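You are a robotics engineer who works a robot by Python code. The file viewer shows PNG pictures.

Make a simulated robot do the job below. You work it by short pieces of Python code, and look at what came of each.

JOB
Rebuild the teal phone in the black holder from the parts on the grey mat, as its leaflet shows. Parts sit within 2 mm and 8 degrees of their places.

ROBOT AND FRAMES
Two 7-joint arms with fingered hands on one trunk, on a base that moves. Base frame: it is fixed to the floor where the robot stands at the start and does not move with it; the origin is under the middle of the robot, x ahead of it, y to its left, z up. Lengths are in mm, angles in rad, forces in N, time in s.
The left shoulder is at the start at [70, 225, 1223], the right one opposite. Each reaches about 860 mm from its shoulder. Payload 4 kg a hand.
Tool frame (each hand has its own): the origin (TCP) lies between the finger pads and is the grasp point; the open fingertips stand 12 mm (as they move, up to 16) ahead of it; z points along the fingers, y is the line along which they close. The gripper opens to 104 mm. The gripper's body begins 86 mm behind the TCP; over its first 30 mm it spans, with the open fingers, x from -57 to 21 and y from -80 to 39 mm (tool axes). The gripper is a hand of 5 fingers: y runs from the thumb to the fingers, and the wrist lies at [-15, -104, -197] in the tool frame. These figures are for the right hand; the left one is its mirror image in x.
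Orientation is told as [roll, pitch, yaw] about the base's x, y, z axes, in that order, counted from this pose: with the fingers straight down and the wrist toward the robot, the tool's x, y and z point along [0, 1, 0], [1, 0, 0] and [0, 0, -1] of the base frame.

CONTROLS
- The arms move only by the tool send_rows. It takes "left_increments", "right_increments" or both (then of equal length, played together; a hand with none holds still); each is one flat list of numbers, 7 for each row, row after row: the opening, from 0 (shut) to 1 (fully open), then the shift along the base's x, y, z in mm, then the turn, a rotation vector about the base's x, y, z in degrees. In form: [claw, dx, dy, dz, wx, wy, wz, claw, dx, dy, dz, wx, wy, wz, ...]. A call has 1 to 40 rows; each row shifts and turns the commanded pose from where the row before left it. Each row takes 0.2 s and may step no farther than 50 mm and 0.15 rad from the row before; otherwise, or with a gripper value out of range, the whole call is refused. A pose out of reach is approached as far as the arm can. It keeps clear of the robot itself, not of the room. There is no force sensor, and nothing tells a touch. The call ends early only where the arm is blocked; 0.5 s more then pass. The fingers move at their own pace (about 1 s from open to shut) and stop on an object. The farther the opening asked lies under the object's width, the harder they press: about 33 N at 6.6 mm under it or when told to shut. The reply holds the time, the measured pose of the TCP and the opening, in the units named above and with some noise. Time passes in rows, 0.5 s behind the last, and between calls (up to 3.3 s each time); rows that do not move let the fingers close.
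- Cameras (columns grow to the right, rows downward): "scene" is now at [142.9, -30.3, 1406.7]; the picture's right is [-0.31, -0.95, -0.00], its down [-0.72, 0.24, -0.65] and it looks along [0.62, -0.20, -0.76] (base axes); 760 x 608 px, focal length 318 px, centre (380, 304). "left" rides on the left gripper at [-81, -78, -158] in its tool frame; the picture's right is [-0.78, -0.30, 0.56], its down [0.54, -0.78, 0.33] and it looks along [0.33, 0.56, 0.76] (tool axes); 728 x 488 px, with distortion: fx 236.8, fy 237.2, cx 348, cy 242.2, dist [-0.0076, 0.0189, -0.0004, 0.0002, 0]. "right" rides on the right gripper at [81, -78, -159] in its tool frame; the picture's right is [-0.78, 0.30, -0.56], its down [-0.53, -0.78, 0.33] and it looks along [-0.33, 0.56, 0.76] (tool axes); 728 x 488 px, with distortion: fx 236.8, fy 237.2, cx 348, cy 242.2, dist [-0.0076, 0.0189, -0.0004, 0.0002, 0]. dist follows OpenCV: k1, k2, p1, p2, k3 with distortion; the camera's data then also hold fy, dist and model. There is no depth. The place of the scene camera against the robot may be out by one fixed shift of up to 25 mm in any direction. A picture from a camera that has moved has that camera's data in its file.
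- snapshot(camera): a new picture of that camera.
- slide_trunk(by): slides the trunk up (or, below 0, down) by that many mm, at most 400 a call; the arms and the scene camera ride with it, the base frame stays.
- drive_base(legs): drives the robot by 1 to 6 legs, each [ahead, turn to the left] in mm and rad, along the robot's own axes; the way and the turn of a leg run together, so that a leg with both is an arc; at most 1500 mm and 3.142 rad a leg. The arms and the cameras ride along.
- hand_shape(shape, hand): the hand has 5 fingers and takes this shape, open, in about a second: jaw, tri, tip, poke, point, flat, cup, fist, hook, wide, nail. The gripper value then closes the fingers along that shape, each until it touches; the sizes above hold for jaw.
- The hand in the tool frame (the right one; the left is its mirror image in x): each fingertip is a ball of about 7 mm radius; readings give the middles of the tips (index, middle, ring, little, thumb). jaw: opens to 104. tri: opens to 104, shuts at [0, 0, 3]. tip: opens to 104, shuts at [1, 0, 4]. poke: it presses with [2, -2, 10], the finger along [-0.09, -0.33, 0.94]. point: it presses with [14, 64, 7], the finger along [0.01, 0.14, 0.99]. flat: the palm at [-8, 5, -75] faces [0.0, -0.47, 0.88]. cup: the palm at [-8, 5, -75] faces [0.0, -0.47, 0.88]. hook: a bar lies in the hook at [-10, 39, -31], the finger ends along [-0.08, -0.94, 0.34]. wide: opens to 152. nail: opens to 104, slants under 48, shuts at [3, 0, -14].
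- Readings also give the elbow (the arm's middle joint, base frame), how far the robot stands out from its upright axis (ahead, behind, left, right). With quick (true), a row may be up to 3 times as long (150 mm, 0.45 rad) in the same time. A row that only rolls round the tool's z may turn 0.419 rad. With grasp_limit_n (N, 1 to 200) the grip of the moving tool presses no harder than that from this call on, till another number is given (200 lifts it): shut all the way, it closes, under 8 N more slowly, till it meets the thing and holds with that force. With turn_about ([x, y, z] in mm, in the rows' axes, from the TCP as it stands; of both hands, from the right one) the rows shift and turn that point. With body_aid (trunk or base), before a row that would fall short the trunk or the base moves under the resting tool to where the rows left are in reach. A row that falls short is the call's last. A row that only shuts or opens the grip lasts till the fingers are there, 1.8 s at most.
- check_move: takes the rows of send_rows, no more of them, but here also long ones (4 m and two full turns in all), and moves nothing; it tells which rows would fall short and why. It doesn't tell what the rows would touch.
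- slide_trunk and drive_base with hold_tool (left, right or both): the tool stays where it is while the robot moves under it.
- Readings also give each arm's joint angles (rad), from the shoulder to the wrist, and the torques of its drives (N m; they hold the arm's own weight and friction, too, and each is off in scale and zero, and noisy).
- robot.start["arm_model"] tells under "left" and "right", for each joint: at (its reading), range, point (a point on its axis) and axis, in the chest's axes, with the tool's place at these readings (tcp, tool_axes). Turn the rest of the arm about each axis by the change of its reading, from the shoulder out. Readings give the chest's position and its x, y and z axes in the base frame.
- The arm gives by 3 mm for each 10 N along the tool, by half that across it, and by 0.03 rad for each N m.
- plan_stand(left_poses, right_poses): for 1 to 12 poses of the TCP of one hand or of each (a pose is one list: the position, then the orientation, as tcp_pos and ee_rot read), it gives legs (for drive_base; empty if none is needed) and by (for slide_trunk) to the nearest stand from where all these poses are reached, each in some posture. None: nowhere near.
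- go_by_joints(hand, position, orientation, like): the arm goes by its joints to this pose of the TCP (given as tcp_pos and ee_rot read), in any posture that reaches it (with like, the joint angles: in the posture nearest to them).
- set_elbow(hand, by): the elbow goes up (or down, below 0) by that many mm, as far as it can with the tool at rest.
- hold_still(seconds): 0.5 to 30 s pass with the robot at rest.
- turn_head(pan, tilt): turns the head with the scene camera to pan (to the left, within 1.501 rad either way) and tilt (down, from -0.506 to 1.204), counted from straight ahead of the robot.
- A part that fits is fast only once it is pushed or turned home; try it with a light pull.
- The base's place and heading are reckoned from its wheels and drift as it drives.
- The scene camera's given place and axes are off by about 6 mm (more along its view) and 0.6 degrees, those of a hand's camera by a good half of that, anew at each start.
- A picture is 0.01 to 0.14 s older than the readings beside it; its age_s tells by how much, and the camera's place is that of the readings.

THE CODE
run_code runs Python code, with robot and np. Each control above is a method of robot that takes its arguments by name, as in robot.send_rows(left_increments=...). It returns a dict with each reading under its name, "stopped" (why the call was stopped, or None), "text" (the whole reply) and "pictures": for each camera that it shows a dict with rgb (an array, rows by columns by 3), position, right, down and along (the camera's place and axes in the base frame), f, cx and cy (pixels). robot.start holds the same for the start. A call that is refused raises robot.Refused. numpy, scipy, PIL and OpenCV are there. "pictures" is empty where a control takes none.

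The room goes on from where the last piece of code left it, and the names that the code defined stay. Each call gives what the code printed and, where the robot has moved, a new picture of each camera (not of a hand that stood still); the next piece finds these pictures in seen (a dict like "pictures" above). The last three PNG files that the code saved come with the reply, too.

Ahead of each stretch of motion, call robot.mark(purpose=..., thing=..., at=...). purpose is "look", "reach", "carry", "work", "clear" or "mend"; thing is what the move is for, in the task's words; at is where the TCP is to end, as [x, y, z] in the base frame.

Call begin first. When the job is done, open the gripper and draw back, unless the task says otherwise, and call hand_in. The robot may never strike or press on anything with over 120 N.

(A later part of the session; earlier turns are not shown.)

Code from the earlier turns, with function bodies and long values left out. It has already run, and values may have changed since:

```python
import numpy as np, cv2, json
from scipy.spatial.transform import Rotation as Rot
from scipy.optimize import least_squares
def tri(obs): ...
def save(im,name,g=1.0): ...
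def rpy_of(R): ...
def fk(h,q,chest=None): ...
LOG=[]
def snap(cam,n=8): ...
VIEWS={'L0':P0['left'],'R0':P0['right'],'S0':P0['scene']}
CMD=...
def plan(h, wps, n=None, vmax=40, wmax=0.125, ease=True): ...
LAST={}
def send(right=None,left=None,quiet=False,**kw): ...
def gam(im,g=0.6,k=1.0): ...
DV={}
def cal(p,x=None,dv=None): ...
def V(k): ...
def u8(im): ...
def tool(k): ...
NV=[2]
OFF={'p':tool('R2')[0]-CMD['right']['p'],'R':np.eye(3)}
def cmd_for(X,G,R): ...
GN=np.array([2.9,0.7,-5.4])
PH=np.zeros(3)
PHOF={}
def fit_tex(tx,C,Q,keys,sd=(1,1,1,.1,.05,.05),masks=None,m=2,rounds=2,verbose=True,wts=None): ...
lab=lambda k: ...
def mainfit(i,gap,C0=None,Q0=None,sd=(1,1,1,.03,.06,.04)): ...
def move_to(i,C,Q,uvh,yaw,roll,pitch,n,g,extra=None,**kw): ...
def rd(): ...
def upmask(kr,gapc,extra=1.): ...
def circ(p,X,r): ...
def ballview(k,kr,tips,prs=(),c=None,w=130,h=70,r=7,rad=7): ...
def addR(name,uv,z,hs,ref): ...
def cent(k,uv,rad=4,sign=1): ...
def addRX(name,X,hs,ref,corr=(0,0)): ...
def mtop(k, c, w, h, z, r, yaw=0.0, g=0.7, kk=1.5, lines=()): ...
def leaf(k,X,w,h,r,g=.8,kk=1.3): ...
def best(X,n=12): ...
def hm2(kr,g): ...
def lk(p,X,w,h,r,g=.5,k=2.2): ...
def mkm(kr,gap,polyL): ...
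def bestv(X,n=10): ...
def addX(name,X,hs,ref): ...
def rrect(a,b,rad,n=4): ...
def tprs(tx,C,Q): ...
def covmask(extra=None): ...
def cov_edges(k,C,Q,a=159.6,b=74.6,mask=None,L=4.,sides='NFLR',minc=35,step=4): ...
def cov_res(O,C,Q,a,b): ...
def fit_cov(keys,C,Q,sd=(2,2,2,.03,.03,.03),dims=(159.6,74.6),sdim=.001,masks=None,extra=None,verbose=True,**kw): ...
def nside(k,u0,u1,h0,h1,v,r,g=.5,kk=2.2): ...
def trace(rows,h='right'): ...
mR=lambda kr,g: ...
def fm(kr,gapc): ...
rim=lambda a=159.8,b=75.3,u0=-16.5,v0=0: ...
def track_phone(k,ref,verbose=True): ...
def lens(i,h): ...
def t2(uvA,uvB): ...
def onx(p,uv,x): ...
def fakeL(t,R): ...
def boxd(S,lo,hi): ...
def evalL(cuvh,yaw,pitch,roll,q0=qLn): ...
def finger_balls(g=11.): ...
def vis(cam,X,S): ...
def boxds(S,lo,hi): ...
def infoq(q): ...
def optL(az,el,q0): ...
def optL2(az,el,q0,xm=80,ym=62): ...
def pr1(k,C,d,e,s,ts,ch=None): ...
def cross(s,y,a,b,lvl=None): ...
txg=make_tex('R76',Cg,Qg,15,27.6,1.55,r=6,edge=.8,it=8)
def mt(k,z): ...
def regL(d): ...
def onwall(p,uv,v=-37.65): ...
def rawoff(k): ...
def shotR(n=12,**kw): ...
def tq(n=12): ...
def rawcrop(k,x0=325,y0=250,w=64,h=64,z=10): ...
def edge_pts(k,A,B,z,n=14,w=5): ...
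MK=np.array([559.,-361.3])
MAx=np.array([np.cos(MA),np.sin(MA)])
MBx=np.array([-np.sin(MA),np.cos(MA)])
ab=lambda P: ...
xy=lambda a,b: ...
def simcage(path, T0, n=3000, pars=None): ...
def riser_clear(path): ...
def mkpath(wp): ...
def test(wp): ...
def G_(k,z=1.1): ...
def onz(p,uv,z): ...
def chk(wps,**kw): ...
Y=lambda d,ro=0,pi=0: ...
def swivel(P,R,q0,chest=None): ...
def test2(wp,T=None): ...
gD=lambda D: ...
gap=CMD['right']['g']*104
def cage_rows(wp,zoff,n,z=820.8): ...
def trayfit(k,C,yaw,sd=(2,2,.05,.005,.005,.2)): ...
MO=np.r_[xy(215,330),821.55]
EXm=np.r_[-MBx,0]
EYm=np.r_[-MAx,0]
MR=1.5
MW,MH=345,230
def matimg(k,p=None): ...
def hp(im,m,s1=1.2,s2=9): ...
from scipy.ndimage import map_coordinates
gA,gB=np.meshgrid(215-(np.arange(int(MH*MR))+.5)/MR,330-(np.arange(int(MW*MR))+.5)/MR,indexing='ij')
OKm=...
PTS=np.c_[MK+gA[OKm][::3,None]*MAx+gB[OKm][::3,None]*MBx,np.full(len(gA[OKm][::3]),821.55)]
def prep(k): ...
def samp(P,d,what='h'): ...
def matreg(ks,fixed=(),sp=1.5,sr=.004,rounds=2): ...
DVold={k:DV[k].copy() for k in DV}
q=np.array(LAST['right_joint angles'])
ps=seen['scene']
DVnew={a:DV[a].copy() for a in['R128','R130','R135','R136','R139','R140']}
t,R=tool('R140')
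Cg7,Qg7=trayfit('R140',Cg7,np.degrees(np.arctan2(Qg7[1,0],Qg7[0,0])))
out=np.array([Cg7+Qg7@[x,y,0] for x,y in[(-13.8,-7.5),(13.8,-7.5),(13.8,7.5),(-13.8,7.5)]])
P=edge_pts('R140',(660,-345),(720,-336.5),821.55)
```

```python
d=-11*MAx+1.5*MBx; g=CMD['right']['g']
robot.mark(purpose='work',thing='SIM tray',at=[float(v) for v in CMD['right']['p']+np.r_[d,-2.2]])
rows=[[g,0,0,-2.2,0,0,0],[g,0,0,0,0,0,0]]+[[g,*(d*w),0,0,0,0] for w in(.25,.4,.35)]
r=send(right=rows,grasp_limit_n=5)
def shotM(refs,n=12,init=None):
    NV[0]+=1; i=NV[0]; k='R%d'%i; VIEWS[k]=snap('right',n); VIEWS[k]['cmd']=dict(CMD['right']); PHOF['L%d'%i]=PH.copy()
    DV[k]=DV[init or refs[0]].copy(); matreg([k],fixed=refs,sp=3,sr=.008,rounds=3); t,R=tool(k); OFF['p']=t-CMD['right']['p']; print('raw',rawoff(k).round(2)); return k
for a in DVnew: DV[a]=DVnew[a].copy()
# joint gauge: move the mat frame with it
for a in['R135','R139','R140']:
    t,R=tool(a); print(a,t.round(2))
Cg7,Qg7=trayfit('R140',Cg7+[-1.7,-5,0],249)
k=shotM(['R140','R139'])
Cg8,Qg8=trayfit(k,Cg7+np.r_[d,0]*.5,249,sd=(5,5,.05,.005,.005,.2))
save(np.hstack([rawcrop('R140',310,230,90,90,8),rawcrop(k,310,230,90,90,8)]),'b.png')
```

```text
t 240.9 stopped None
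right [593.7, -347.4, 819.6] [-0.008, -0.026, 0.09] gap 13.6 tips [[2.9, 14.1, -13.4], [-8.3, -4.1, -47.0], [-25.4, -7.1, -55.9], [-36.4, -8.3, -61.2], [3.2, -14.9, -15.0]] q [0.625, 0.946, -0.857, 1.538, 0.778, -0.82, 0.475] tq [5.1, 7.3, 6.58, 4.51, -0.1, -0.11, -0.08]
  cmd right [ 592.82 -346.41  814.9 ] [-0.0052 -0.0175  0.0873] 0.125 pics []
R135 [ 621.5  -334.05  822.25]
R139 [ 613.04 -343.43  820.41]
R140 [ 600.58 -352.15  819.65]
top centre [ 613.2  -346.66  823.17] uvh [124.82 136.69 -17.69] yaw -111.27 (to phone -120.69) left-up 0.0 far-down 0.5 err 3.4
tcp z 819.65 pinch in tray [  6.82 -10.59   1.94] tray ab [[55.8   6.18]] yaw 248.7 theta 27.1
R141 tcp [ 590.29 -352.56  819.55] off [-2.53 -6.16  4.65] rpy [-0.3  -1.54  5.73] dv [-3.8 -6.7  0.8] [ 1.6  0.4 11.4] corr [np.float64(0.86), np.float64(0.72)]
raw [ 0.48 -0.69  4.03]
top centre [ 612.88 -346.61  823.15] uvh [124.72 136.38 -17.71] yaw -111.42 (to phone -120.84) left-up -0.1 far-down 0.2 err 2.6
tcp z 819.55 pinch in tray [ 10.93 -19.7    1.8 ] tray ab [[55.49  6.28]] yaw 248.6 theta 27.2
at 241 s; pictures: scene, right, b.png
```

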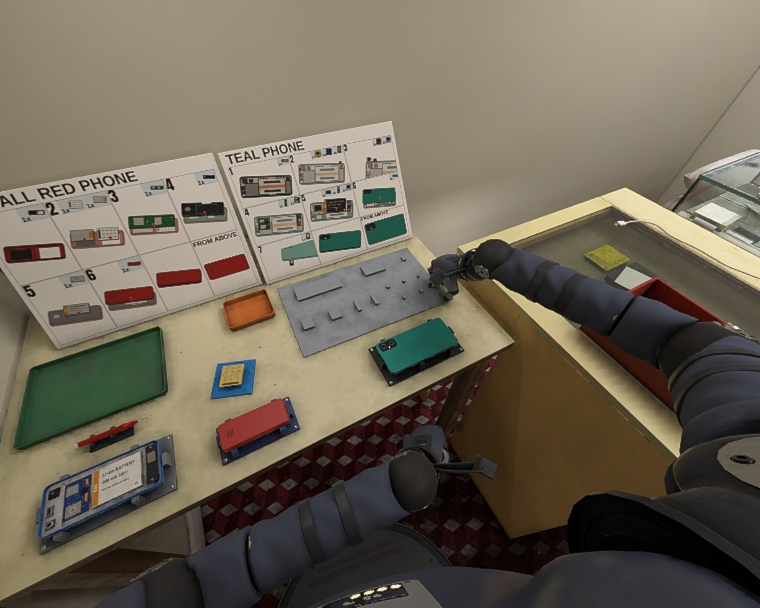

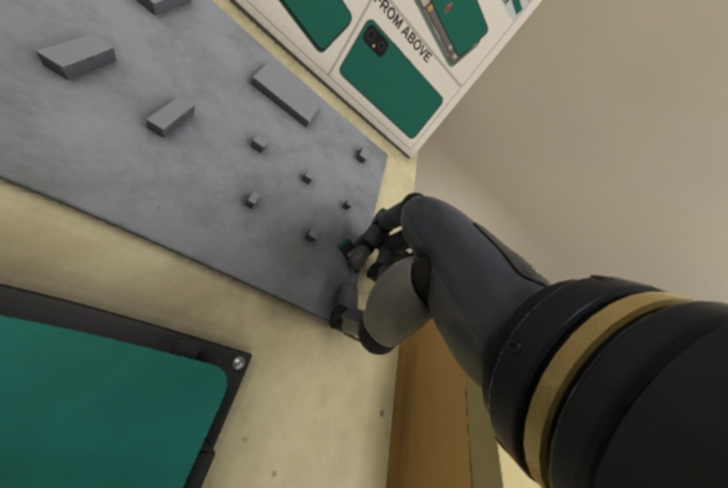

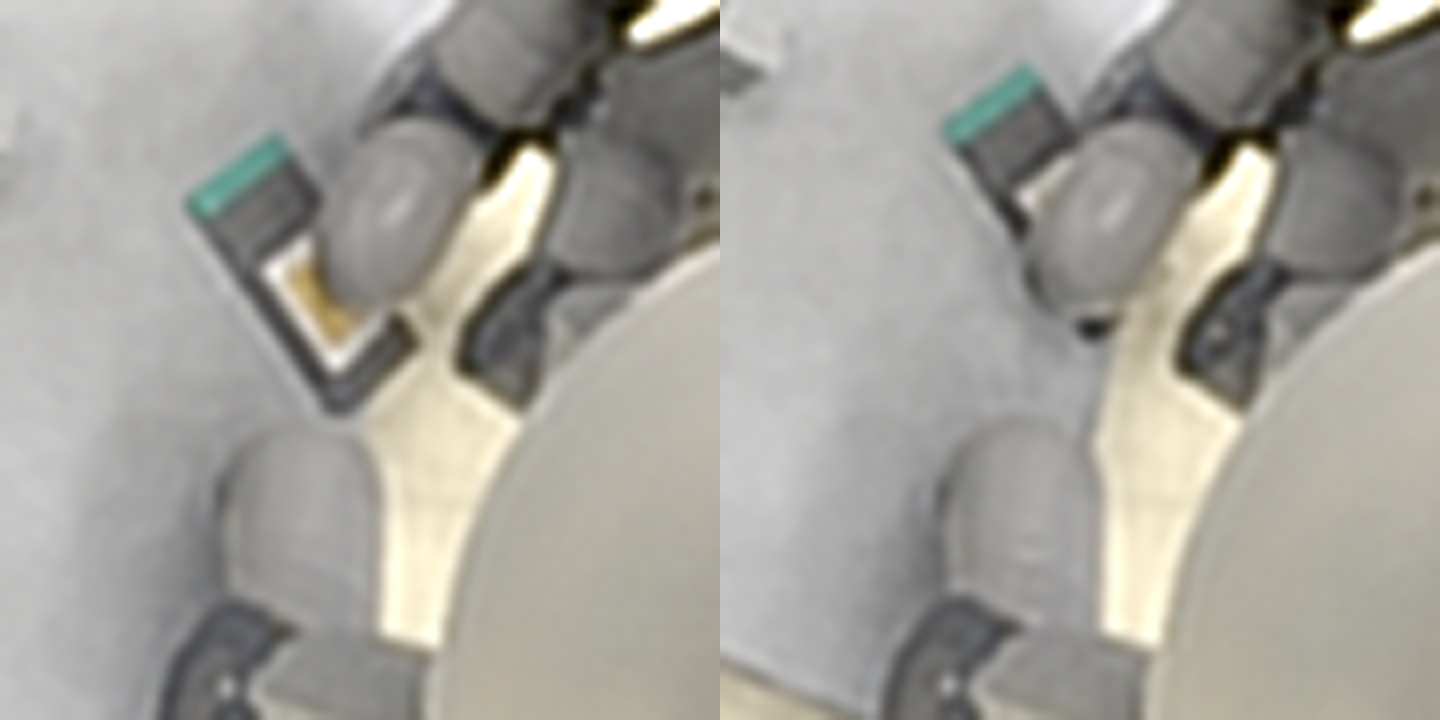

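```python
for j,l in enumerate(LOG):
    if l.get('right_shape')=='nail' and 'cmd_right' in l and l['right_finger_gap']<36:
        c=l['cmd_right']; T=l['right_fingertips']
        print(j,'g%5.1f'%(c['g']*104),'gap%5.1f'%l['right_finger_gap'],'D%5.1f'%(T[0][1]-T[4][1]),'dz%5.1f'%(l['right_tcp_pos'][2]-c['p'][2]),'idx',T[0][1:],'th',T[4][1:],'mid',T[1][2],T[2][2],T[3][2])
```

```text
ap  7.2 D 22.2 dz  0.3 idx [11.4, -14.2] th [-10.8, -15.1] mid -46.3 -56.5 -62.1
28 g  2.5 gap  4.2 D 18.6 dz  0.3 idx [8.7, -13.5] th [-9.9, -15.0] mid -49.9 -58.0 -63.9
29 g  2.5 gap  4.2 D 19.3 dz  0.0 idx [9.4, -12.4] th [-9.9, -15.0] mid -53.1 -61.4 -65.9
30 g  2.5 gap  4.1 D 19.3 dz  0.5 idx [9.4, -12.4] th [-9.9, -15.0] mid -53.1 -61.4 -65.9
31 g  2.5 gap  4.2 D 18.6 dz  1.2 idx [8.7, -14.3] th [-9.9, -15.0] mid -53.1 -61.4 -65.9
32 g  2.5 gap  4.4 D 18.6 dz  3.1 idx [8.7, -14.3] th [-9.9, -15.0] mid -53.1 -61.4 -65.9
33 g  2.5 gap  3.8 D 18.6 dz  0.2 idx [8.7, -14.3] th [-9.9, -15.0] mid -53.1 -61.4 -65.9
34 g  2.5 gap  4.4 D 18.6 dz  2.0 idx [8.7, -14.3] th [-9.9, -15.0] mid -53.1 -61.4 -65.9
35 g  2.5 gap  4.4 D 18.6 dz  1.9 idx [8.7, -14.3] th [-9.9, -15.0] mid -53.1 -61.4 -65.9
36 g  2.5 gap  4.0 D 18.8 dz  3.0 idx [8.7, -14.3] th [-10.1, -16.2] mid -53.1 -61.4 -65.9
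37 g  2.5 gap  3.4 D 18.2 dz  1.9 idx [8.1, -12.4] th [-10.1, -16.2] mid -53.1 -61.4 -65.9
38 g  8.8 gap  8.1 D 22.0 dz  0.9 idx [11.0, -13.8] th [-11.0, -17.0] mid -53.1 -61.4 -65.9
39 g 12.5 gap 12.8 D 27.6 dz  4.0 idx [14.2, -12.7] th [-13.4, -15.4] mid -48.2 -56.8 -61.5
40 g 12.5 gap 12.9 D 28.0 dz -0.2 idx [14.2, -12.7] th [-13.8, -13.5] mid -48.2 -55.2 -61.5
41 g  4.2 gap  7.1 D 21.5 dz  0.5 idx [10.0, -14.0] th [-11.5, -15.9] mid -50.8 -58.9 -64.7
42 g  4.2 gap  7.1 D 21.5 dz  0.8 idx [10.0, -14.0] th [-11.5, -15.9] mid -53.3 -59.3 -65.6
43 g  4.2 gap  7.0 D 21.5 dz  1.1 idx [10.0, -14.0] th [-11.5, -15.9] mid -53.3 -59.3 -65.6
44 g  4.2 gap  7.4 D 21.3 dz  1.5 idx [9.7, -14.1] th [-11.6, -14.6] mid -53.3 -59.3 -65.6
45 g  4.2 gap  7.7 D 20.2 dz  3.4 idx [9.7, -14.1] th [-10.5, -14.5] mid -53.3 -59.3 -65.6
46 g  4.2 gap  7.8 D 20.2 dz  2.2 idx [9.7, -14.1] th [-10.5, -14.5] mid -53.3 -59.3 -65.6
47 g 12.0 gap 10.4 D 23.4 dz  1.3 idx [10.7, -15.2] th [-12.7, -16.2] mid -53.3 -59.3 -65.6
48 g 15.6 gap 15.6 D 30.5 dz  0.2 idx [15.7, -14.0] th [-14.8, -15.9] mid -50.5 -58.4 -64.9
49 g 15.6 gap 16.4 D 30.7 dz  3.5 idx [15.7, -14.0] th [-15.0, -16.1] mid -48.0 -56.3 -62.3
50 g 18.7 gap 18.2 D 33.9 dz  0.2 idx [16.7, -14.1] th [-17.2, -13.9] mid -48.0 -56.3 -62.3
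51 g  7.8 gap 10.8 D 25.3 dz  0.7 idx [11.6, -14.9] th [-13.7, -14.7] mid -52.6 -59.8 -64.8
52 g  7.8 gap 10.8 D 25.3 dz  0.4 idx [11.6, -14.9] th [-13.7, -14.7] mid -52.6 -60.0 -66.0
53 g  7.8 gap 10.8 D 25.3 dz  0.0 idx [11.6, -14.9] th [-13.7, -14.7] mid -52.6 -60.0 -66.0
54 g  7.8 gap 10.8 D 25.3 dz  1.4 idx [11.6, -14.9] th [-13.7, -14.7] mid -52.6 -60.0 -66.0
55 g  7.8 gap 10.8 D 25.3 dz  2.3 idx [11.6, -14.9] th [-13.7, -14.7] mid -52.6 -60.0 -66.0
56 g  7.8 gap 10.9 D 25.3 dz  0.4 idx [11.6, -14.9] th [-13.7, -14.7] mid -52.6 -60.0 -66.0
57 g 14.6 gap 13.8 D 26.9 dz -0.1 idx [11.6, -15.3] th [-15.3, -15.6] mid -52.6 -60.0 -66.0
58 g 14.6 gap 15.2 D 28.4 dz  3.9 idx [14.6, -14.0] th [-13.8, -16.0] mid -47.2 -56.6 -62.2
59 g 26.0 gap 25.8 D 41.4 dz -0.1 idx [20.3, -14.5] th [-21.1, -15.2] mid -46.6 -56.6 -62.2
60 g 26.0 gap 25.8 D 41.4 dz  1.1 idx [20.3, -14.5] th [-21.1, -15.2] mid -46.6 -56.6 -62.2
61 g 26.0 gap 26.3 D 41.4 dz  0.5 idx [20.3, -14.5] th [-21.1, -15.2] mid -46.6 -56.6 -62.2
62 g 26.0 gap 25.5 D 40.8 dz  1.7 idx [20.3, -14.5] th [-20.5, -13.5] mid -46.6 -56.6 -62.2
63 g 31.2 gap 31.5 D 45.4 dz  4.8 idx [23.1, -13.4] th [-22.3, -16.5] mid -46.6 -56.6 -62.2
64 g 29.1 gap 29.3 D 44.9 dz  0.5 idx [21.9, -14.1] th [-23.0, -15.5] mid -46.6 -56.6 -62.2
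65 g 26.0 gap 27.7 D 43.0 dz  0.7 idx [20.9, -14.1] th [-22.1, -15.0] mid -46.6 -56.6 -62.2
66 g 26.0 gap 27.7 D 42.3 dz  1.3 idx [20.2, -14.6] th [-22.1, -15.0] mid -46.6 -56.6 -62.2
67 g 10.4 gap 13.1 D 26.0 dz  1.3 idx [12.5, -13.9] th [-13.5, -15.9] mid -57.4 -64.2 -69.3
68 g  7.3 gap 11.3 D 23.9 dz  0.9 idx [11.6, -13.9] th [-12.3, -15.4] mid -57.4 -64.2 -69.3
69 g  7.3 gap 11.3 D 23.9 dz  0.5 idx [11.6, -13.9] th [-12.3, -15.4] mid -57.4 -64.2 -69.3
70 g  7.3 gap 11.3 D 23.9 dz  0.4 idx [11.6, -13.9] th [-12.3, -15.4] mid -57.4 -64.2 -69.3
71 g  7.3 gap 11.3 D 23.9 dz  1.3 idx [11.6, -13.9] th [-12.3, -15.4] mid -57.4 -64.2 -69.3
72 g 16.1 gap 14.9 D 29.7 dz  0.4 idx [13.4, -14.0] th [-16.3, -15.0] mid -57.4 -64.2 -69.3
73 g 29.1 gap 29.3 D 42.0 dz  5.1 idx [19.8, -15.9] th [-22.2, -14.7] mid -46.7 -55.4 -62.2
74 g 29.1 gap 29.1 D 42.0 dz  8.6 idx [19.8, -15.9] th [-22.2, -14.7] mid -46.7 -55.4 -62.2
75 g 29.1 gap 32.0 D 47.2 dz  0.8 idx [23.9, -11.9] th [-23.3, -15.0] mid -47.6 -55.4 -62.2
76 g 29.1 gap 29.1 D 42.7 dz  2.3 idx [20.2, -14.0] th [-22.5, -14.9] mid -47.0 -55.4 -62.2
79 g 31.7 gap 33.4 D 47.5 dz -0.3 idx [22.8, -14.4] th [-24.7, -14.4] mid -50.3 -58.8 -65.0
80 g 28.1 gap 33.4 D 48.6 dz  2.0 idx [23.9, -13.0] th [-24.7, -14.4] mid -54.8 -62.7 -68.4
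81 g 28.1 gap 32.7 D 49.5 dz  0.6 idx [23.9, -13.0] th [-25.6, -15.3] mid -54.8 -62.7 -68.4
82 g 28.1 gap 32.7 D 49.5 dz  0.5 idx [23.9, -13.0] th [-25.6, -15.3] mid -54.8 -62.7 -68.4
83 g 28.1 gap 33.1 D 49.5 dz -0.8 idx [23.9, -13.0] th [-25.6, -15.3] mid -54.8 -62.7 -68.4
103 g 25.0 gap 24.3 D 39.5 dz  0.6 idx [19.4, -14.1] th [-20.1, -15.2] mid -46.8 -54.7 -61.2
104 g 25.0 gap 25.3 D 39.7 dz  2.6 idx [18.8, -13.5] th [-20.9, -14.5] mid -46.8 -54.7 -61.2
105 g 25.0 gap 25.2 D 39.7 dz -0.2 idx [20.7, -12.9] th [-19.0, -15.1] mid -46.8 -54.7 -61.2
106 g 25.0 gap 25.2 D 39.7 dz -0.1 idx [20.7, -12.9] th [-19.0, -15.1] mid -46.8 -54.7 -61.2
107 g  6.2 gap 11.5 D 26.5 dz  0.2 idx [12.3, -13.6] th [-14.2, -15.1] mid -53.8 -61.0 -66.4
108 g  6.2 gap 11.4 D 26.5 dz -0.7 idx [12.3, -13.6] th [-14.2, -15.1] mid -55.4 -62.4 -67.4
109 g  6.2 gap 11.4 D 25.0 dz  0.8 idx [11.9, -13.5] th [-13.1, -14.9] mid -55.4 -62.4 -67.4
110 g  6.2 gap 11.4 D 25.0 dz  0.6 idx [11.9, -13.5] th [-13.1, -14.9] mid -55.4 -62.4 -67.4
111 g 18.2 gap 19.3 D 33.5 dz  1.0 idx [16.5, -13.4] th [-17.0, -16.0] mid -51.0 -58.4 -65.3
112 g  5.7 gap  6.7 D 21.6 dz  2.3 idx [10.9, -14.2] th [-10.7, -15.1] mid -46.9 -55.0 -62.5
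113 g  5.7 gap  5.4 D 20.8 dz  3.1 idx [10.1, -12.7] th [-10.7, -14.6] mid -46.9 -55.0 -62.5
114 g  5.7 gap  7.3 D 19.8 dz  3.1 idx [9.1, -13.8] th [-10.7, -14.7] mid -46.9 -55.0 -62.5
117 g 29.1 gap 32.4 D 49.0 dz  1.1 idx [23.4, -13.8] th [-25.6, -15.2] mid -52.2 -60.3 -65.5
118 g 29.1 gap 32.3 D 48.3 dz  0.3 idx [22.7, -13.3] th [-25.6, -15.2] mid -55.7 -62.3 -68.0
119 g 29.1 gap 32.3 D 47.5 dz  0.8 idx [22.7, -13.3] th [-24.8, -15.6] mid -55.7 -61.9 -68.0
120 g 29.1 gap 32.3 D 47.5 dz -1.1 idx [22.7, -13.3] th [-24.8, -15.6] mid -55.7 -61.9 -68.0
121 g 20.8 gap 21.6 D 35.9 dz -0.3 idx [18.2, -13.8] th [-17.7, -14.5] mid -46.6 -56.0 -61.3
122 g 20.8 gap 20.7 D 35.0 dz  4.0 idx [17.3, -13.7] th [-17.7, -14.5] mid -46.8 -56.0 -61.3
130 g 25.0 gap 25.1 D 39.4 dz  4.9 idx [18.4, -14.4] th [-21.0, -14.8] mid -46.4 -55.1 -60.8
131 g 19.2 gap 19.9 D 35.9 dz -0.8 idx [17.4, -13.5] th [-18.5, -14.6] mid -46.4 -56.1 -60.8
132 g 19.2 gap 19.8 D 34.9 dz  3.9 idx [17.4, -13.5] th [-17.5, -14.5] mid -46.4 -56.1 -60.8
133 g 22.4 gap 21.1 D 38.3 dz  0.4 idx [18.8, -13.0] th [-19.5, -14.7] mid -46.4 -56.1 -60.8
134 g 22.4 gap 21.4 D 38.6 dz  2.0 idx [19.1, -14.4] th [-19.5, -14.7] mid -46.4 -56.1 -60.8
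135 g  6.2 gap  8.1 D 18.4 dz  1.5 idx [8.9, -14.9] th [-9.5, -16.9] mid -57.3 -64.5 -68.7
136 g  6.2 gap  5.8 D 21.4 dz  0.2 idx [10.8, -13.2] th [-10.6, -15.7] mid -46.6 -54.9 -61.9
137 g 20.8 gap 20.1 D 36.7 dz  0.1 idx [18.2, -13.0] th [-18.5, -14.5] mid -46.6 -54.9 -62.0
138 g 10.9 gap 13.8 D 26.6 dz  2.4 idx [12.6, -14.4] th [-14.0, -15.7] mid -53.1 -59.7 -65.9
139 g  7.3 gap  8.7 D 20.1 dz  2.1 idx [9.7, -15.2] th [-10.4, -16.2] mid -56.7 -64.1 -69.6
140 g  7.3 gap  5.9 D 21.8 dz  0.2 idx [11.2, -13.2] th [-10.6, -15.0] mid -49.2 -58.4 -64.2
141 g 21.5 gap 20.5 D 34.8 dz -0.8 idx [17.4, -12.8] th [-17.4, -14.7] mid -46.1 -55.0 -61.2
142 g 13.0 gap 14.2 D 29.0 dz  2.4 idx [14.1, -13.4] th [-14.9, -15.0] mid -47.3 -55.9 -61.2
143 g 13.0 gap 13.6 D 29.0 dz  4.7 idx [14.1, -13.4] th [-14.9, -15.0] mid -47.0 -55.9 -61.2
at 241 s; pictures: none, as the robot has not moved
```

```python
E=[]
for a,A,B in [('R135',(650,-351),(730,-338.5)),('R139',(632,-353.5),(740,-337)),('R140',(680,-346.5),(740,-337)),('R141',(680,-346.5),(740,-337)),('R141',(592,-360),(601,-358.5)),('R139',(612,-357),(622,-355.5))]:
    P=edge_pts(a,A,B,821.55,n=6,w=4); print(a,P.round(1).tolist()); E.append(P)
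P=np.vstack(E); q=np.polyfit(P[:,0]-612,P[:,1],1); print(q,np.degrees(np.arctan(q[0])),(P[:,1]-np.polyval(q,P[:,0]-612)).round(1))
E=[]
for a,A,B in [('R135',(541,-250),(551,-315)),('R139',(541,-250),(553,-330))]:
    P=edge_pts(a,A,B,821.55,n=6); E.append(P)
P=np.vstack(E); q2=np.polyfit(P[:,1]+365,P[:,0],1); print(q2,np.degrees(np.arctan(-q2[0])))
print(Cg8,np.degrees(np.arctan2(Qg8[1,0],Qg8[0,0]))%360)
out=np.array([Cg8+Qg8@[x,y,0] for x,y in[(-13.8,-7.5),(13.8,-7.5),(13.8,7.5),(-13.8,7.5)]])
ln=np.array([[x,np.polyval(q,x-612),821.55] for x in(570,660)])
save(np.hstack([mtop(a,(612,-345),70,80,821.55,8,0.,g=.5,kk=2,lines=[(out,(255,0,255)),(ln,(0,255,255))]) for a in('R140','R141','R139')]),'a.png')
```

```text
R135 [[656.9, -351.2], [670.2, -349.1], [683.5, -346.9], [696.9, -344.8], [710.2, -342.7], [723.5, -340.5]]
R139 [[641.2, -353.4], [659.2, -350.5], [677.3, -347.7], [695.3, -344.8], [713.3, -342.0], [731.2, -339.1]]
R140 [[685.2, -347.1], [695.2, -345.4], [705.2, -344.0], [715.2, -342.2], [725.2, -340.6], [735.1, -339.0]]
R141 [[685.2, -347.1], [695.2, -345.6], [705.2, -344.0], [715.2, -342.4], [725.2, -340.7], [735.1, -339.1]]
R141 [[593.1, -362.2], [594.6, -362.1], [596.1, -361.8], [597.6, -361.4], [599.0, -361.0], [600.5, -360.5]]
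R139 [[612.9, -357.2], [614.6, -357.0], [616.3, -356.9], [618.0, -356.8], [619.6, -356.8], [621.2, -356.7]]
[ 1.58917566e-01 -3.58431568e+02] 9.02979588810564 [ 0.1  0.1  0.1  0.2  0.1  0.2  0.4  0.4  0.3  0.4  0.3  0.4 -0.3 -0.2
 -0.4 -0.2 -0.1 -0.1 -0.3 -0.4 -0.3 -0.3 -0.2 -0.2 -0.8 -0.9 -0.8 -0.7
 -0.5 -0.3  1.1  1.   0.8  0.6  0.4  0.3]
[-1.61363112e-01  5.57647308e+02] 9.166411800471913
[ 612.8759329  -346.60942924  823.15482275] 248.57533514909534
at 241 s; pictures: a.png
```

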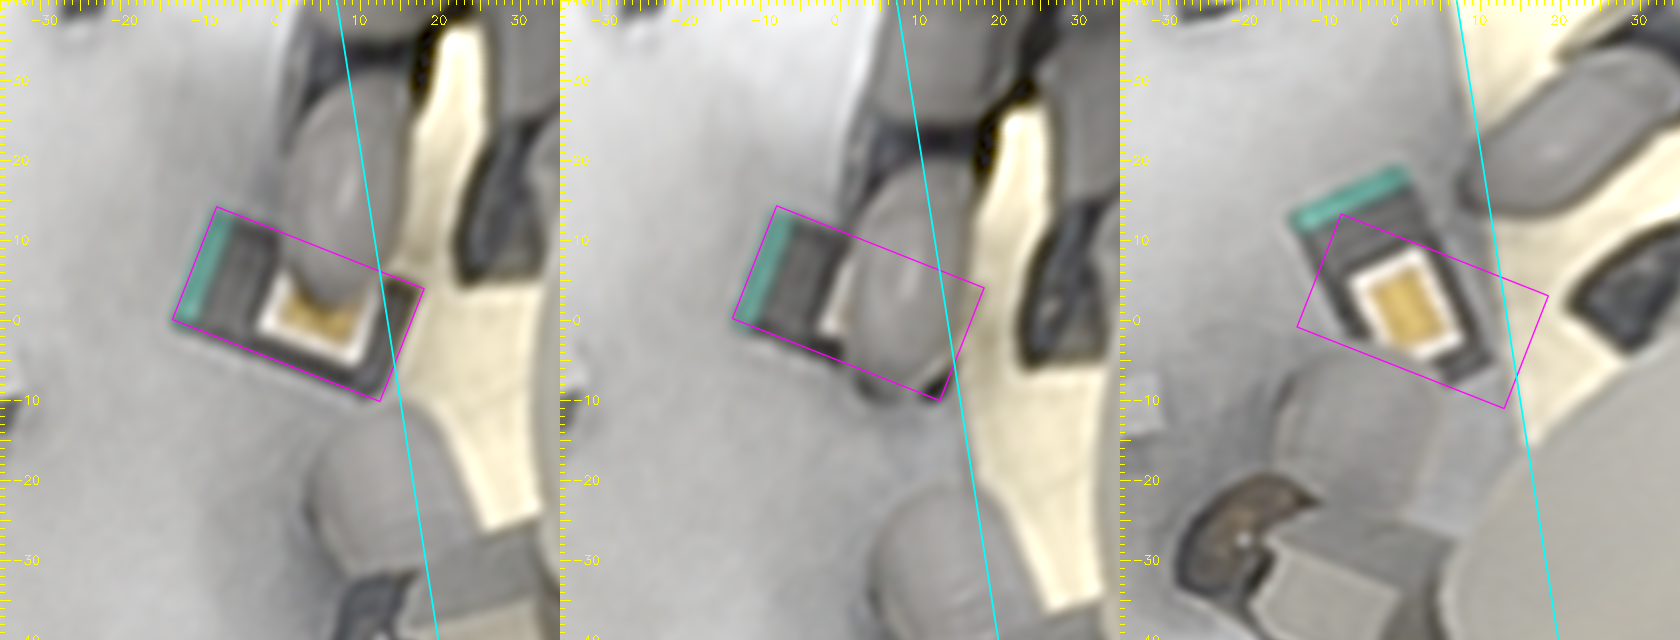

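```python
MK2=np.array([558.0,-367.4]); a2=np.radians(9.05); A2=np.array([np.cos(a2),np.sin(a2)]); B2=np.array([-A2[1],A2[0]])
ab=lambda P:np.c_[(np.atleast_2d(P)[:,:2]-MK2)@A2,(np.atleast_2d(P)[:,:2]-MK2)@B2]
RIS=[(np.array([602.3,-306.2]),5.),(np.array([652,-319.1]),3.8),(np.array([595.3,-258.5]),5.),(np.array([646,-277.4]),5.)]
gP=.29; GI=np.array([2.3,gP*52+7.2,-3.3])   # lowest point under the index ball (this gauge)
R1=Y(72,-.3,-1.0); OFF['p']=np.array([-2.7,-6,0.])
X1=Cg8+Qg8@[-21.8,-3.5,0]; X1[2]=821.55+3
p1=cmd_for(X1,GI,R1); p0=CMD['right']['p']
robot.mark(purpose='reach',thing='SIM tray',at=[float(v) for v in p1])
rows=plan('right',[(p0+[0,0,9],Y(6,-.3,-1),.13),(np.r_[.5*(p0+p1)[:2],828],Y(38,-.3,-1),.22),(np.r_[p1[:2],826.5],Y(68,-.3,-1),gP),(p1,R1,gP)],wmax=.14)
for P,R,g in trace(rows):
    c=P+OFF['p']+R@GN; e=R[:2,1]; print(c.round(1),round(g,2),[(round((Q_-c[:2])@e),round(np.cross(e,Q_-c[:2]))) for Q_,_ in RIS[:2]])
r=send(right=rows,grasp_limit_n=5)
k=shotM(['R140','R141','R139'])
Cg9,Qg9=trayfit(k,Cg8,248.6)
t,R=tool(k); print('index in tray',Qg9.T@(t+R@GI-Cg9))
save(rawcrop(k,310,230,90,90,9),'b.png')
```

```text
Traceback (most recent call last):
  File "code276", line 11, in <module>
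    c=P+OFF['p']+R@GN; e=R[:2,1]; print(c.round(1),round(g,2),[(round((Q_-c[:2])@e),round(np.cross(e,Q_-c[:2]))) for Q_,_ in RIS[:2]])
                                                                                    ~~~~~^^^^^^^^^^^^^^^^^^^^^^
TypeError: type numpy.ndarray doesn't define __round__ method
at 241 s; pictures: none, as the robot has not moved
```

```python
for P,R,g in trace(rows):
    c=P+OFF['p']+R@GN; e=R[:2,1]; print(c.round(1),round(g,2),[(round(float((Q_-c[:2])@e)),round(float(np.cross(e,Q_-c[:2])))) for Q_,_ in RIS[:2]])
r=send(right=rows,grasp_limit_n=5)
k=shotM(['R140','R141','R139'])
Cg9,Qg9=trayfit(k,Cg8,248.6)
t,R=tool(k); print('index in tray',Qg9.T@(t+R@GI-Cg9))
save(rawcrop(k,310,230,90,90,9),'b.png')
```

```text
[ 590.4 -349.4  828.7] 0.13 [(16, 42), (64, 24)]
[ 590.5 -349.3  830.5] 0.14 [(19, 40), (66, 19)]
[ 591.8 -349.   831.8] 0.16 [(22, 38), (66, 12)]
[ 594.3 -348.3  832.7] 0.18 [(24, 36), (65, 4)]
[ 597.5 -347.6  833.3] 0.2 [(25, 33), (61, -3)]
[ 600.4 -346.9  833.4] 0.22 [(27, 31), (58, -11)]
[ 603.7 -346.2  833.3] 0.24 [(28, 29), (53, -16)]
[ 607.1 -345.6  833. ] 0.26 [(29, 27), (48, -21)]
[ 609.6 -345.2  832.6] 0.27 [(31, 25), (43, -25)]
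[ 610.4 -345.2  832. ] 0.29 [(33, 23), (40, -28)]
[ 610.4 -345.3  829.5] 0.29 [(34, 21), (39, -30)]
[ 610.3 -345.4  826.3] 0.29 [(35, 20), (38, -32)]
t 243.9 stopped None
right [615.1, -342.2, 821.5] [-0.002, -0.019, 1.255] gap 29.5 tips [[2.3, 22.1, -14.1], [-8.3, -4.1, -47.0], [-25.4, -7.1, -55.9], [-36.4, -8.3, -61.2], [1.7, -22.8, -14.2]] q [0.939, 0.689, -0.876, 0.789, 1.726, -1.265, -1.443] tq [10.4, 4.68, 6.56, 5.74, 0.57, 0.03, 0.1]
  cmd right [ 615.62 -340.89  820.87] [-0.0052 -0.0175  1.2567] 0.29 pics []
R142 tcp [ 612.03 -349.68  822.69] off [-3.59 -8.79  1.81] rpy [ 0.09 -1.23 72.53] dv [-2.5 -8.5  2.7] [ 1.8  1.4 12.3] corr [np.float64(0.81), np.float64(0.84), np.float64(0.72)]
raw [-0.2  -1.85 -0.85]
top centre [ 613.48 -347.15  823.18] uvh [125.35 136.89 -17.69] yaw -110.26 (to phone -119.68) left-up 0.9 far-down 0.4 err 3.0
tcp z 822.69 pinch in tray [ 2.4  -3.32  5.  ] tray ab [[57.97 11.28]] yaw 249.7 theta 92.8
index in tray [-19.211848    -3.80553591   3.21304167]
at 244 s; pictures: scene, right, b.png
```

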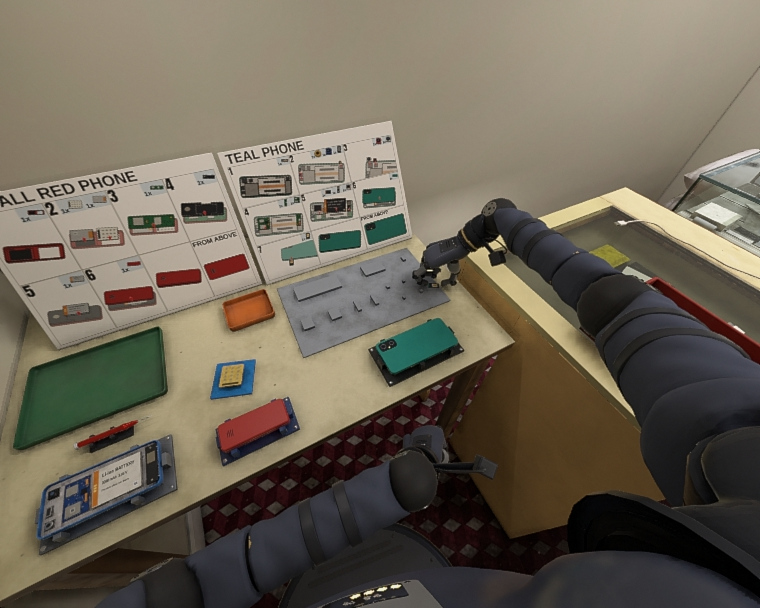

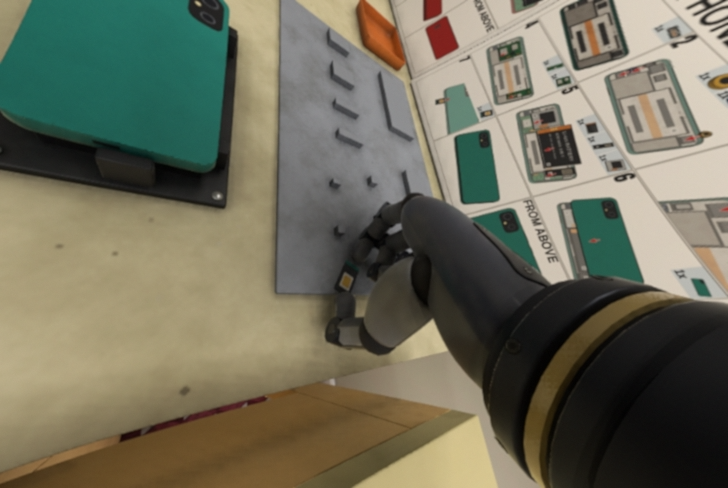

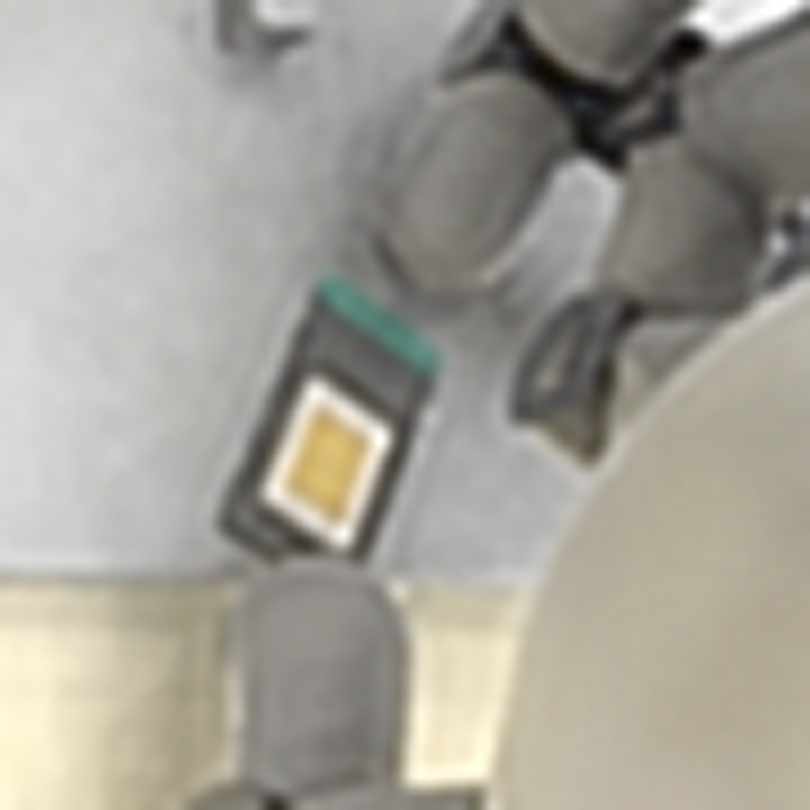

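```python
ex=Qg9[:2,0]; dr=np.array([np.cos(np.radians(253)),np.sin(np.radians(253))]); g=CMD['right']['g']; dz=814.5-CMD['right']['p'][2]
L=3.1+8.5
robot.mark(purpose='work',thing='SIM tray',at=[float(v) for v in CMD['right']['p']+np.r_[-2.5*ex+L*dr,dz]])
rows=[[g,*(-2.5*ex),dz*.35,0,0,0],[g,0,0,dz*.65,0,0,0],[g,0,0,0,0,0,0]]+[[g,*(dr*L*w),0,0,0,0] for w in(.2,.3,.3,.2)]
r=send(right=rows,grasp_limit_n=5)
k=shotM(['R142','R140','R141'])
t,R=tool(k)
Cg10,Qg10=trayfit(k,Cg9+np.r_[dr*7,0],256,sd=(4,4,.05,.005,.005,.25))
print('index in tray',Qg10.T@(t+R@GI-Cg10))
save(np.hstack([rawcrop('R142',310,230,90,90,8),rawcrop(k,310,230,90,90,8)]),'b.png')
```

```text
t 245.8 stopped None
right [612.8, -349.5, 819.1] [-0.008, -0.021, 1.254] gap 32.0 tips [[1.8, 24.5, -14.1], [-8.3, -4.1, -47.0], [-25.4, -7.1, -55.9], [-36.4, -8.3, -61.2], [1.7, -22.8, -14.2]] q [0.935, 0.689, -0.866, 0.763, 1.73, -1.271, -1.473] tq [7.96, 5.74, 4.54, 2.85, -0.37, -0.03, -0.17]
  cmd right [ 613.09 -349.63  814.5 ] [-0.0052 -0.0175  1.2567] 0.29 pics []
R143 tcp [ 610.38 -357.19  819.51] off [-2.72 -7.56  5.01] rpy [-0.16 -1.16 72.56] dv [-2.  -8.6  2.4] [-0.5  1.9 13.1] corr [np.float64(0.99), np.float64(0.8), np.float64(0.83)]
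raw [ 0.23 -0.18  2.87]
top centre [ 612.53 -350.16  823.18] uvh [128.17 135.46 -17.68] yaw -111.34 (to phone -120.76) left-up 0.7 far-down 2.8 err 3.9
tcp z 819.51 pinch in tray [ 6.85 -2.37  2.1 ] tray ab [[56.56  8.45]] yaw 248.7 theta 93.9
index in tray [-14.65311859  -3.26762592  -0.61338884]
at 246 s; pictures: scene, right, b.png
```

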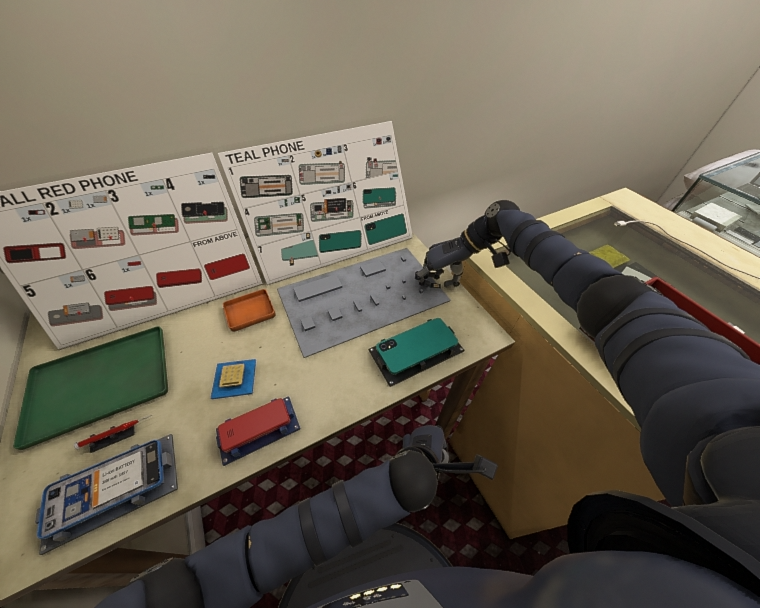

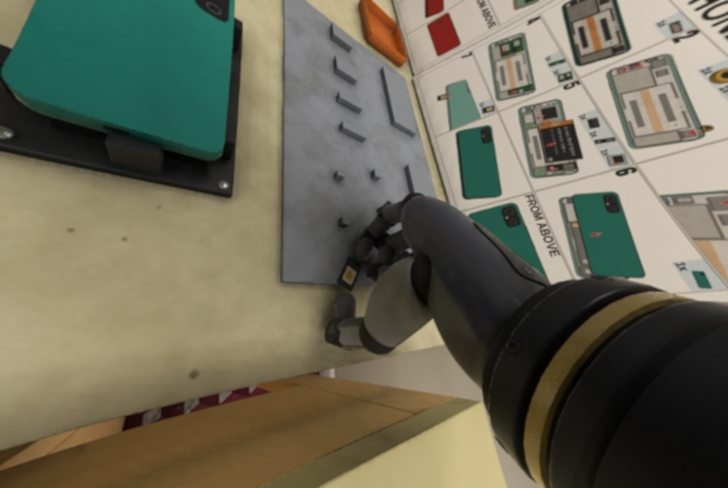

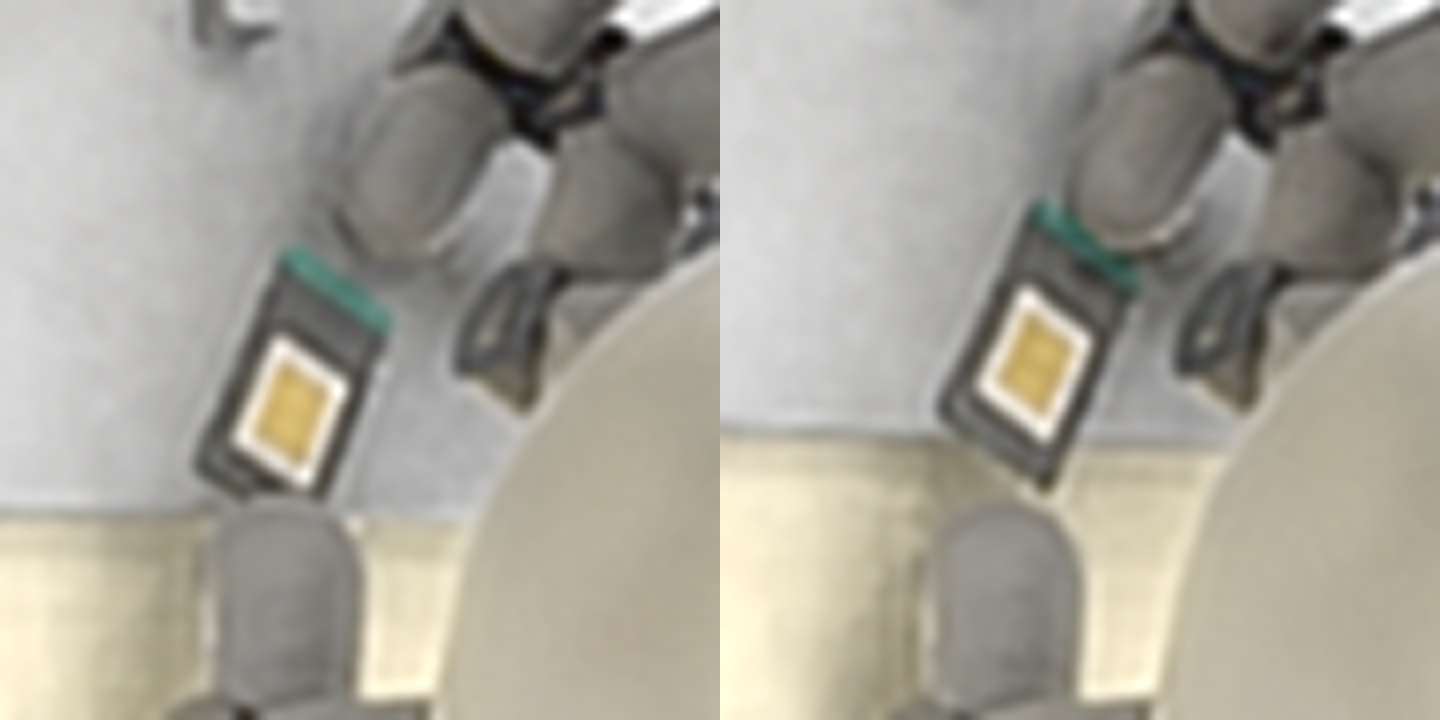

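```python
def arc_rows(dirs,L,dyaw,n,dz=0,piv=GI+[0,-2,0]):
    g=CMD['right']['g']; R=CMD['right']['R'].copy(); rows=[]; w=np.array({3:[.3,.4,.3],4:[.2,.3,.3,.2],2:[.5,.5]}[n]); s=np.r_[0,np.cumsum(w)]
    for j in range(n):
        a=np.radians(dirs[0]+(dirs[1]-dirs[0])*(s[j]+s[j+1])/2); Rn=Rot.from_euler('z',np.radians(dyaw*w[j])).as_matrix()@R
        d=np.r_[np.cos(a),np.sin(a),0]*L*w[j]-(Rn-R)@piv+[0,0,dz*w[j]]; rows.append([g,*d,0,0,dyaw*w[j]]); R=Rn
    return np.array(rows)
rows=arc_rows((217,230),9.,8,3,dz=.7)
print(robot.check_move(right_increments=[float(v) for v in np.vstack([rows,rows]).ravel()])['text'][:200])
robot.mark(purpose='work',thing='SIM tray',at=[float(v) for v in CMD['right']['p']+rows[:,1:4].sum(0)])
r=send(right=rows,grasp_limit_n=5)
k=shotM(['R143','R142','R141'])
t,R=tool(k)
Cg11,Qg11=trayfit(k,Cg10+[-3,-5.5,0],259,sd=(4,4,.05,.005,.005,.25))
print('index in tray',Qg11.T@(t+R@GI-Cg11))
save(np.hstack([rawcrop('R143',310,230,90,90,8),rawcrop(k,310,230,90,90,8)]),'b.png')
```

```text
every row is in reach
right fingertips at the last pose, as now bent (base frame): [[604.0, -341.0, 831.0], [614.0, -368.0, 864.0], [629.0, -372.0, 873.0], [640.0, -374.0, 879.0], [602.0, -387.0, 831.
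t 247.0 stopped None
right [609.3, -356.1, 818.3] [-0.013, -0.023, 1.399] gap 28.6 tips [[1.9, 21.7, -13.6], [-8.3, -4.1, -47.0], [-25.4, -7.1, -55.9], [-36.4, -8.3, -61.2], [1.7, -22.8, -14.2]] q [0.99, 0.639, -0.873, 0.625, 1.73, -1.384, -1.663] tq [8.67, 4.84, 3.79, 3.57, -0.03, -0.46, -0.11]
  cmd right [ 609.39 -356.19  815.2 ] [-0.0052 -0.0175  1.3963] 0.29 pics []
R144 tcp [ 606.62 -365.12  820.73] off [-2.77 -8.94  5.53] rpy [-0.44 -1.12 80.72] dv [-1.9 -9.3  3.3] [-2.9  1.6 10.5] corr [np.float64(0.98), np.float64(0.97), np.float64(0.82)]
raw [ 0.07 -0.19  2.62]
top centre [ 609.24 -359.68  823.18] uvh [137.02 130.66 -17.69] yaw -105.55 (to phone -114.97) left-up 1.3 far-down 2.6 err 3.9
tcp z 820.73 pinch in tray [ 5.53 -3.98  3.29] tray ab [[51.82 -0.44]] yaw 254.5 theta 96.3
index in tray [-15.92596936  -5.78947567   0.6810585 ]
at 247 s; pictures: scene, right, b.png
```

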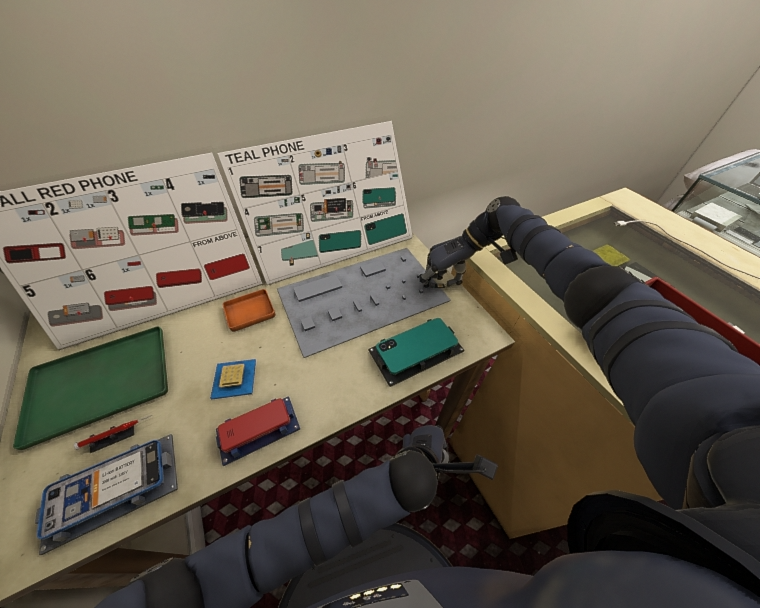

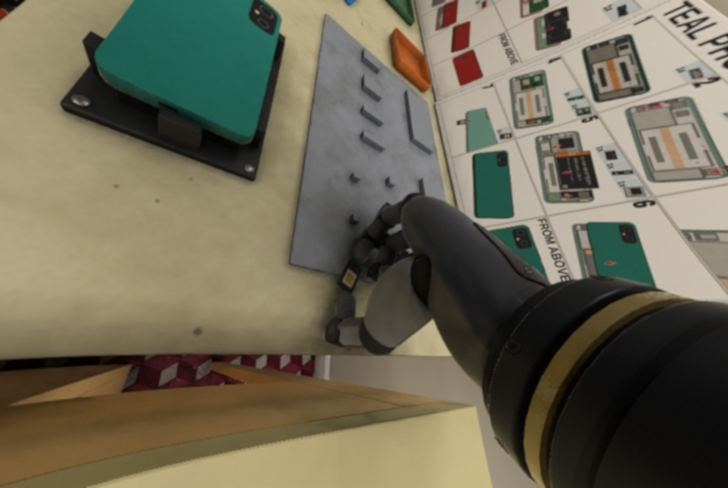

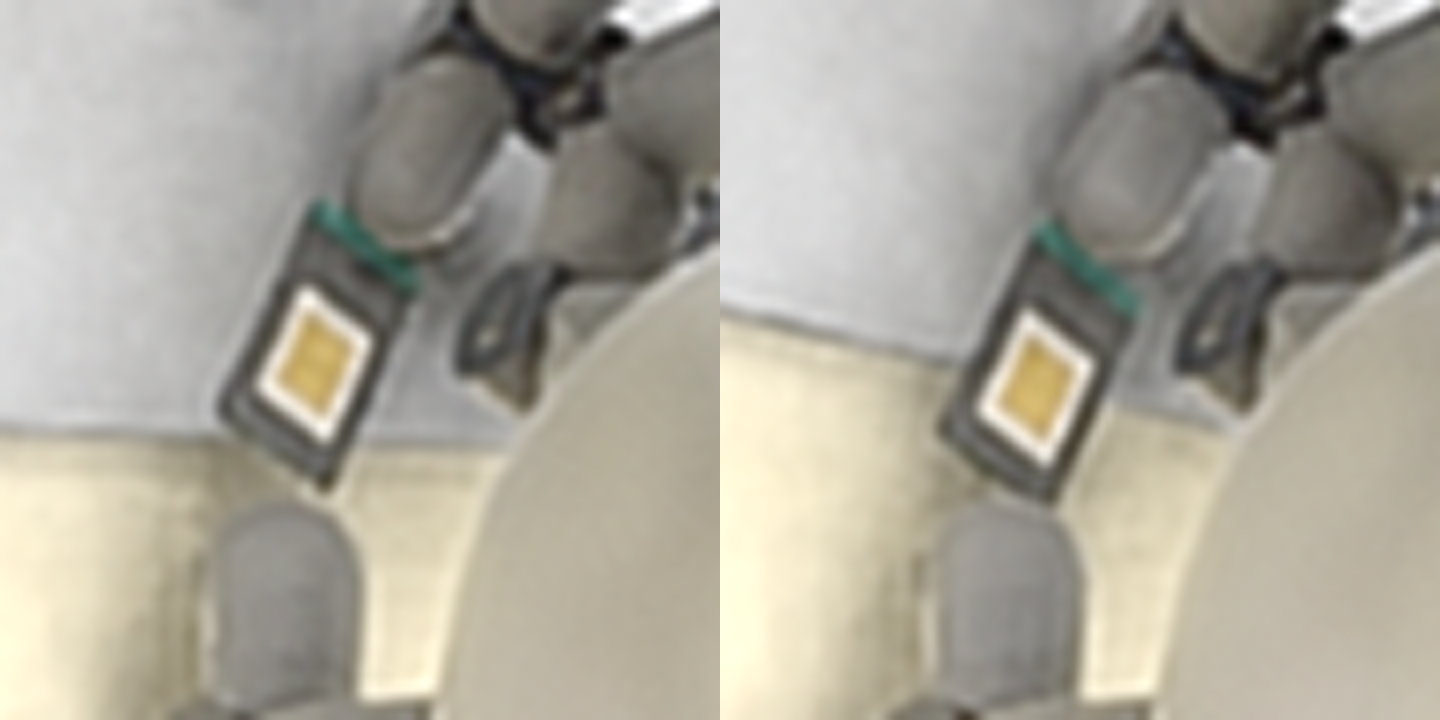

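```python
def edge_rel(k,zs=(820.05,)):
    for z in zs:
        P=edge_pts(k,MK2+A2*4,MK2+A2*34,z,n=6,w=5); print(k,'z',z,'right edge b',ab(P)[:,1].round(1))
    P=edge_pts(k,MK2+B2*4,MK2+B2*60,820.05,n=6,w=5); print('   near edge a',ab(P)[:,0].round(1))
for a in['R142','R143','R144']: edge_rel(a)
gap=29
for a,C,Q in[('R143',Cg10,Qg10),('R144',Cg11,Qg11)]:
    C_,Q_=fit_tex(txg,C,Q,[a],sd=(2,2,.05,.08,.08,.1),masks=lambda p,b:hm2(a,gap+3)(p,b),rounds=2); print(ab(C_),'slope along',np.degrees(np.arcsin(Q_[2,0])).round(1),'across',np.degrees(np.arcsin(Q_[2,1])).round(1))
out=np.array([Cg11+Qg11@[x,y,0] for x,y in[(-13.8,-7.5),(13.8,-7.5),(13.8,7.5),(-13.8,7.5)]])
ln=np.array([np.r_[MK2+A2*s,821.55] for s in(0,90)]); ln2=ln-[0,0,1.5]
save(np.hstack([mtop(a,(595,-360),50,90,821.55,10,0.,g=.5,kk=2,lines=L_) for a,L_ in(('R144',[]),('R144',[(out,(255,0,255)),(ln,(0,255,255))]),('R142',[(ln,(0,255,255))]))]),'a.png')
```

```text
Traceback (most recent call last):
  File "code280", line 5, in <module>
    for a in['R142','R143','R144']: edge_rel(a)
                                    ~~~~~~~~^^^
  File "code280", line 3, in edge_rel
    P=edge_pts(k,MK2+A2*4,MK2+A2*34,z,n=6,w=5); print(k,'z',z,'right edge b',ab(P)[:,1].round(1))
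                                                                             ~~^^^
  File "code276", line 2, in <lambda>
    ab=lambda P:np.c_[(np.atleast_2d(P)[:,:2]-MK2)@A2,(np.atleast_2d(P)[:,:2]-MK2)@B2]
                       ~~~~~~~~~~~~~~~~~~~~~~^~~~
ValueError: operands could not be broadcast together with shapes (1,0) (2,)
at 247 s; pictures: none, as the robot has not moved
```

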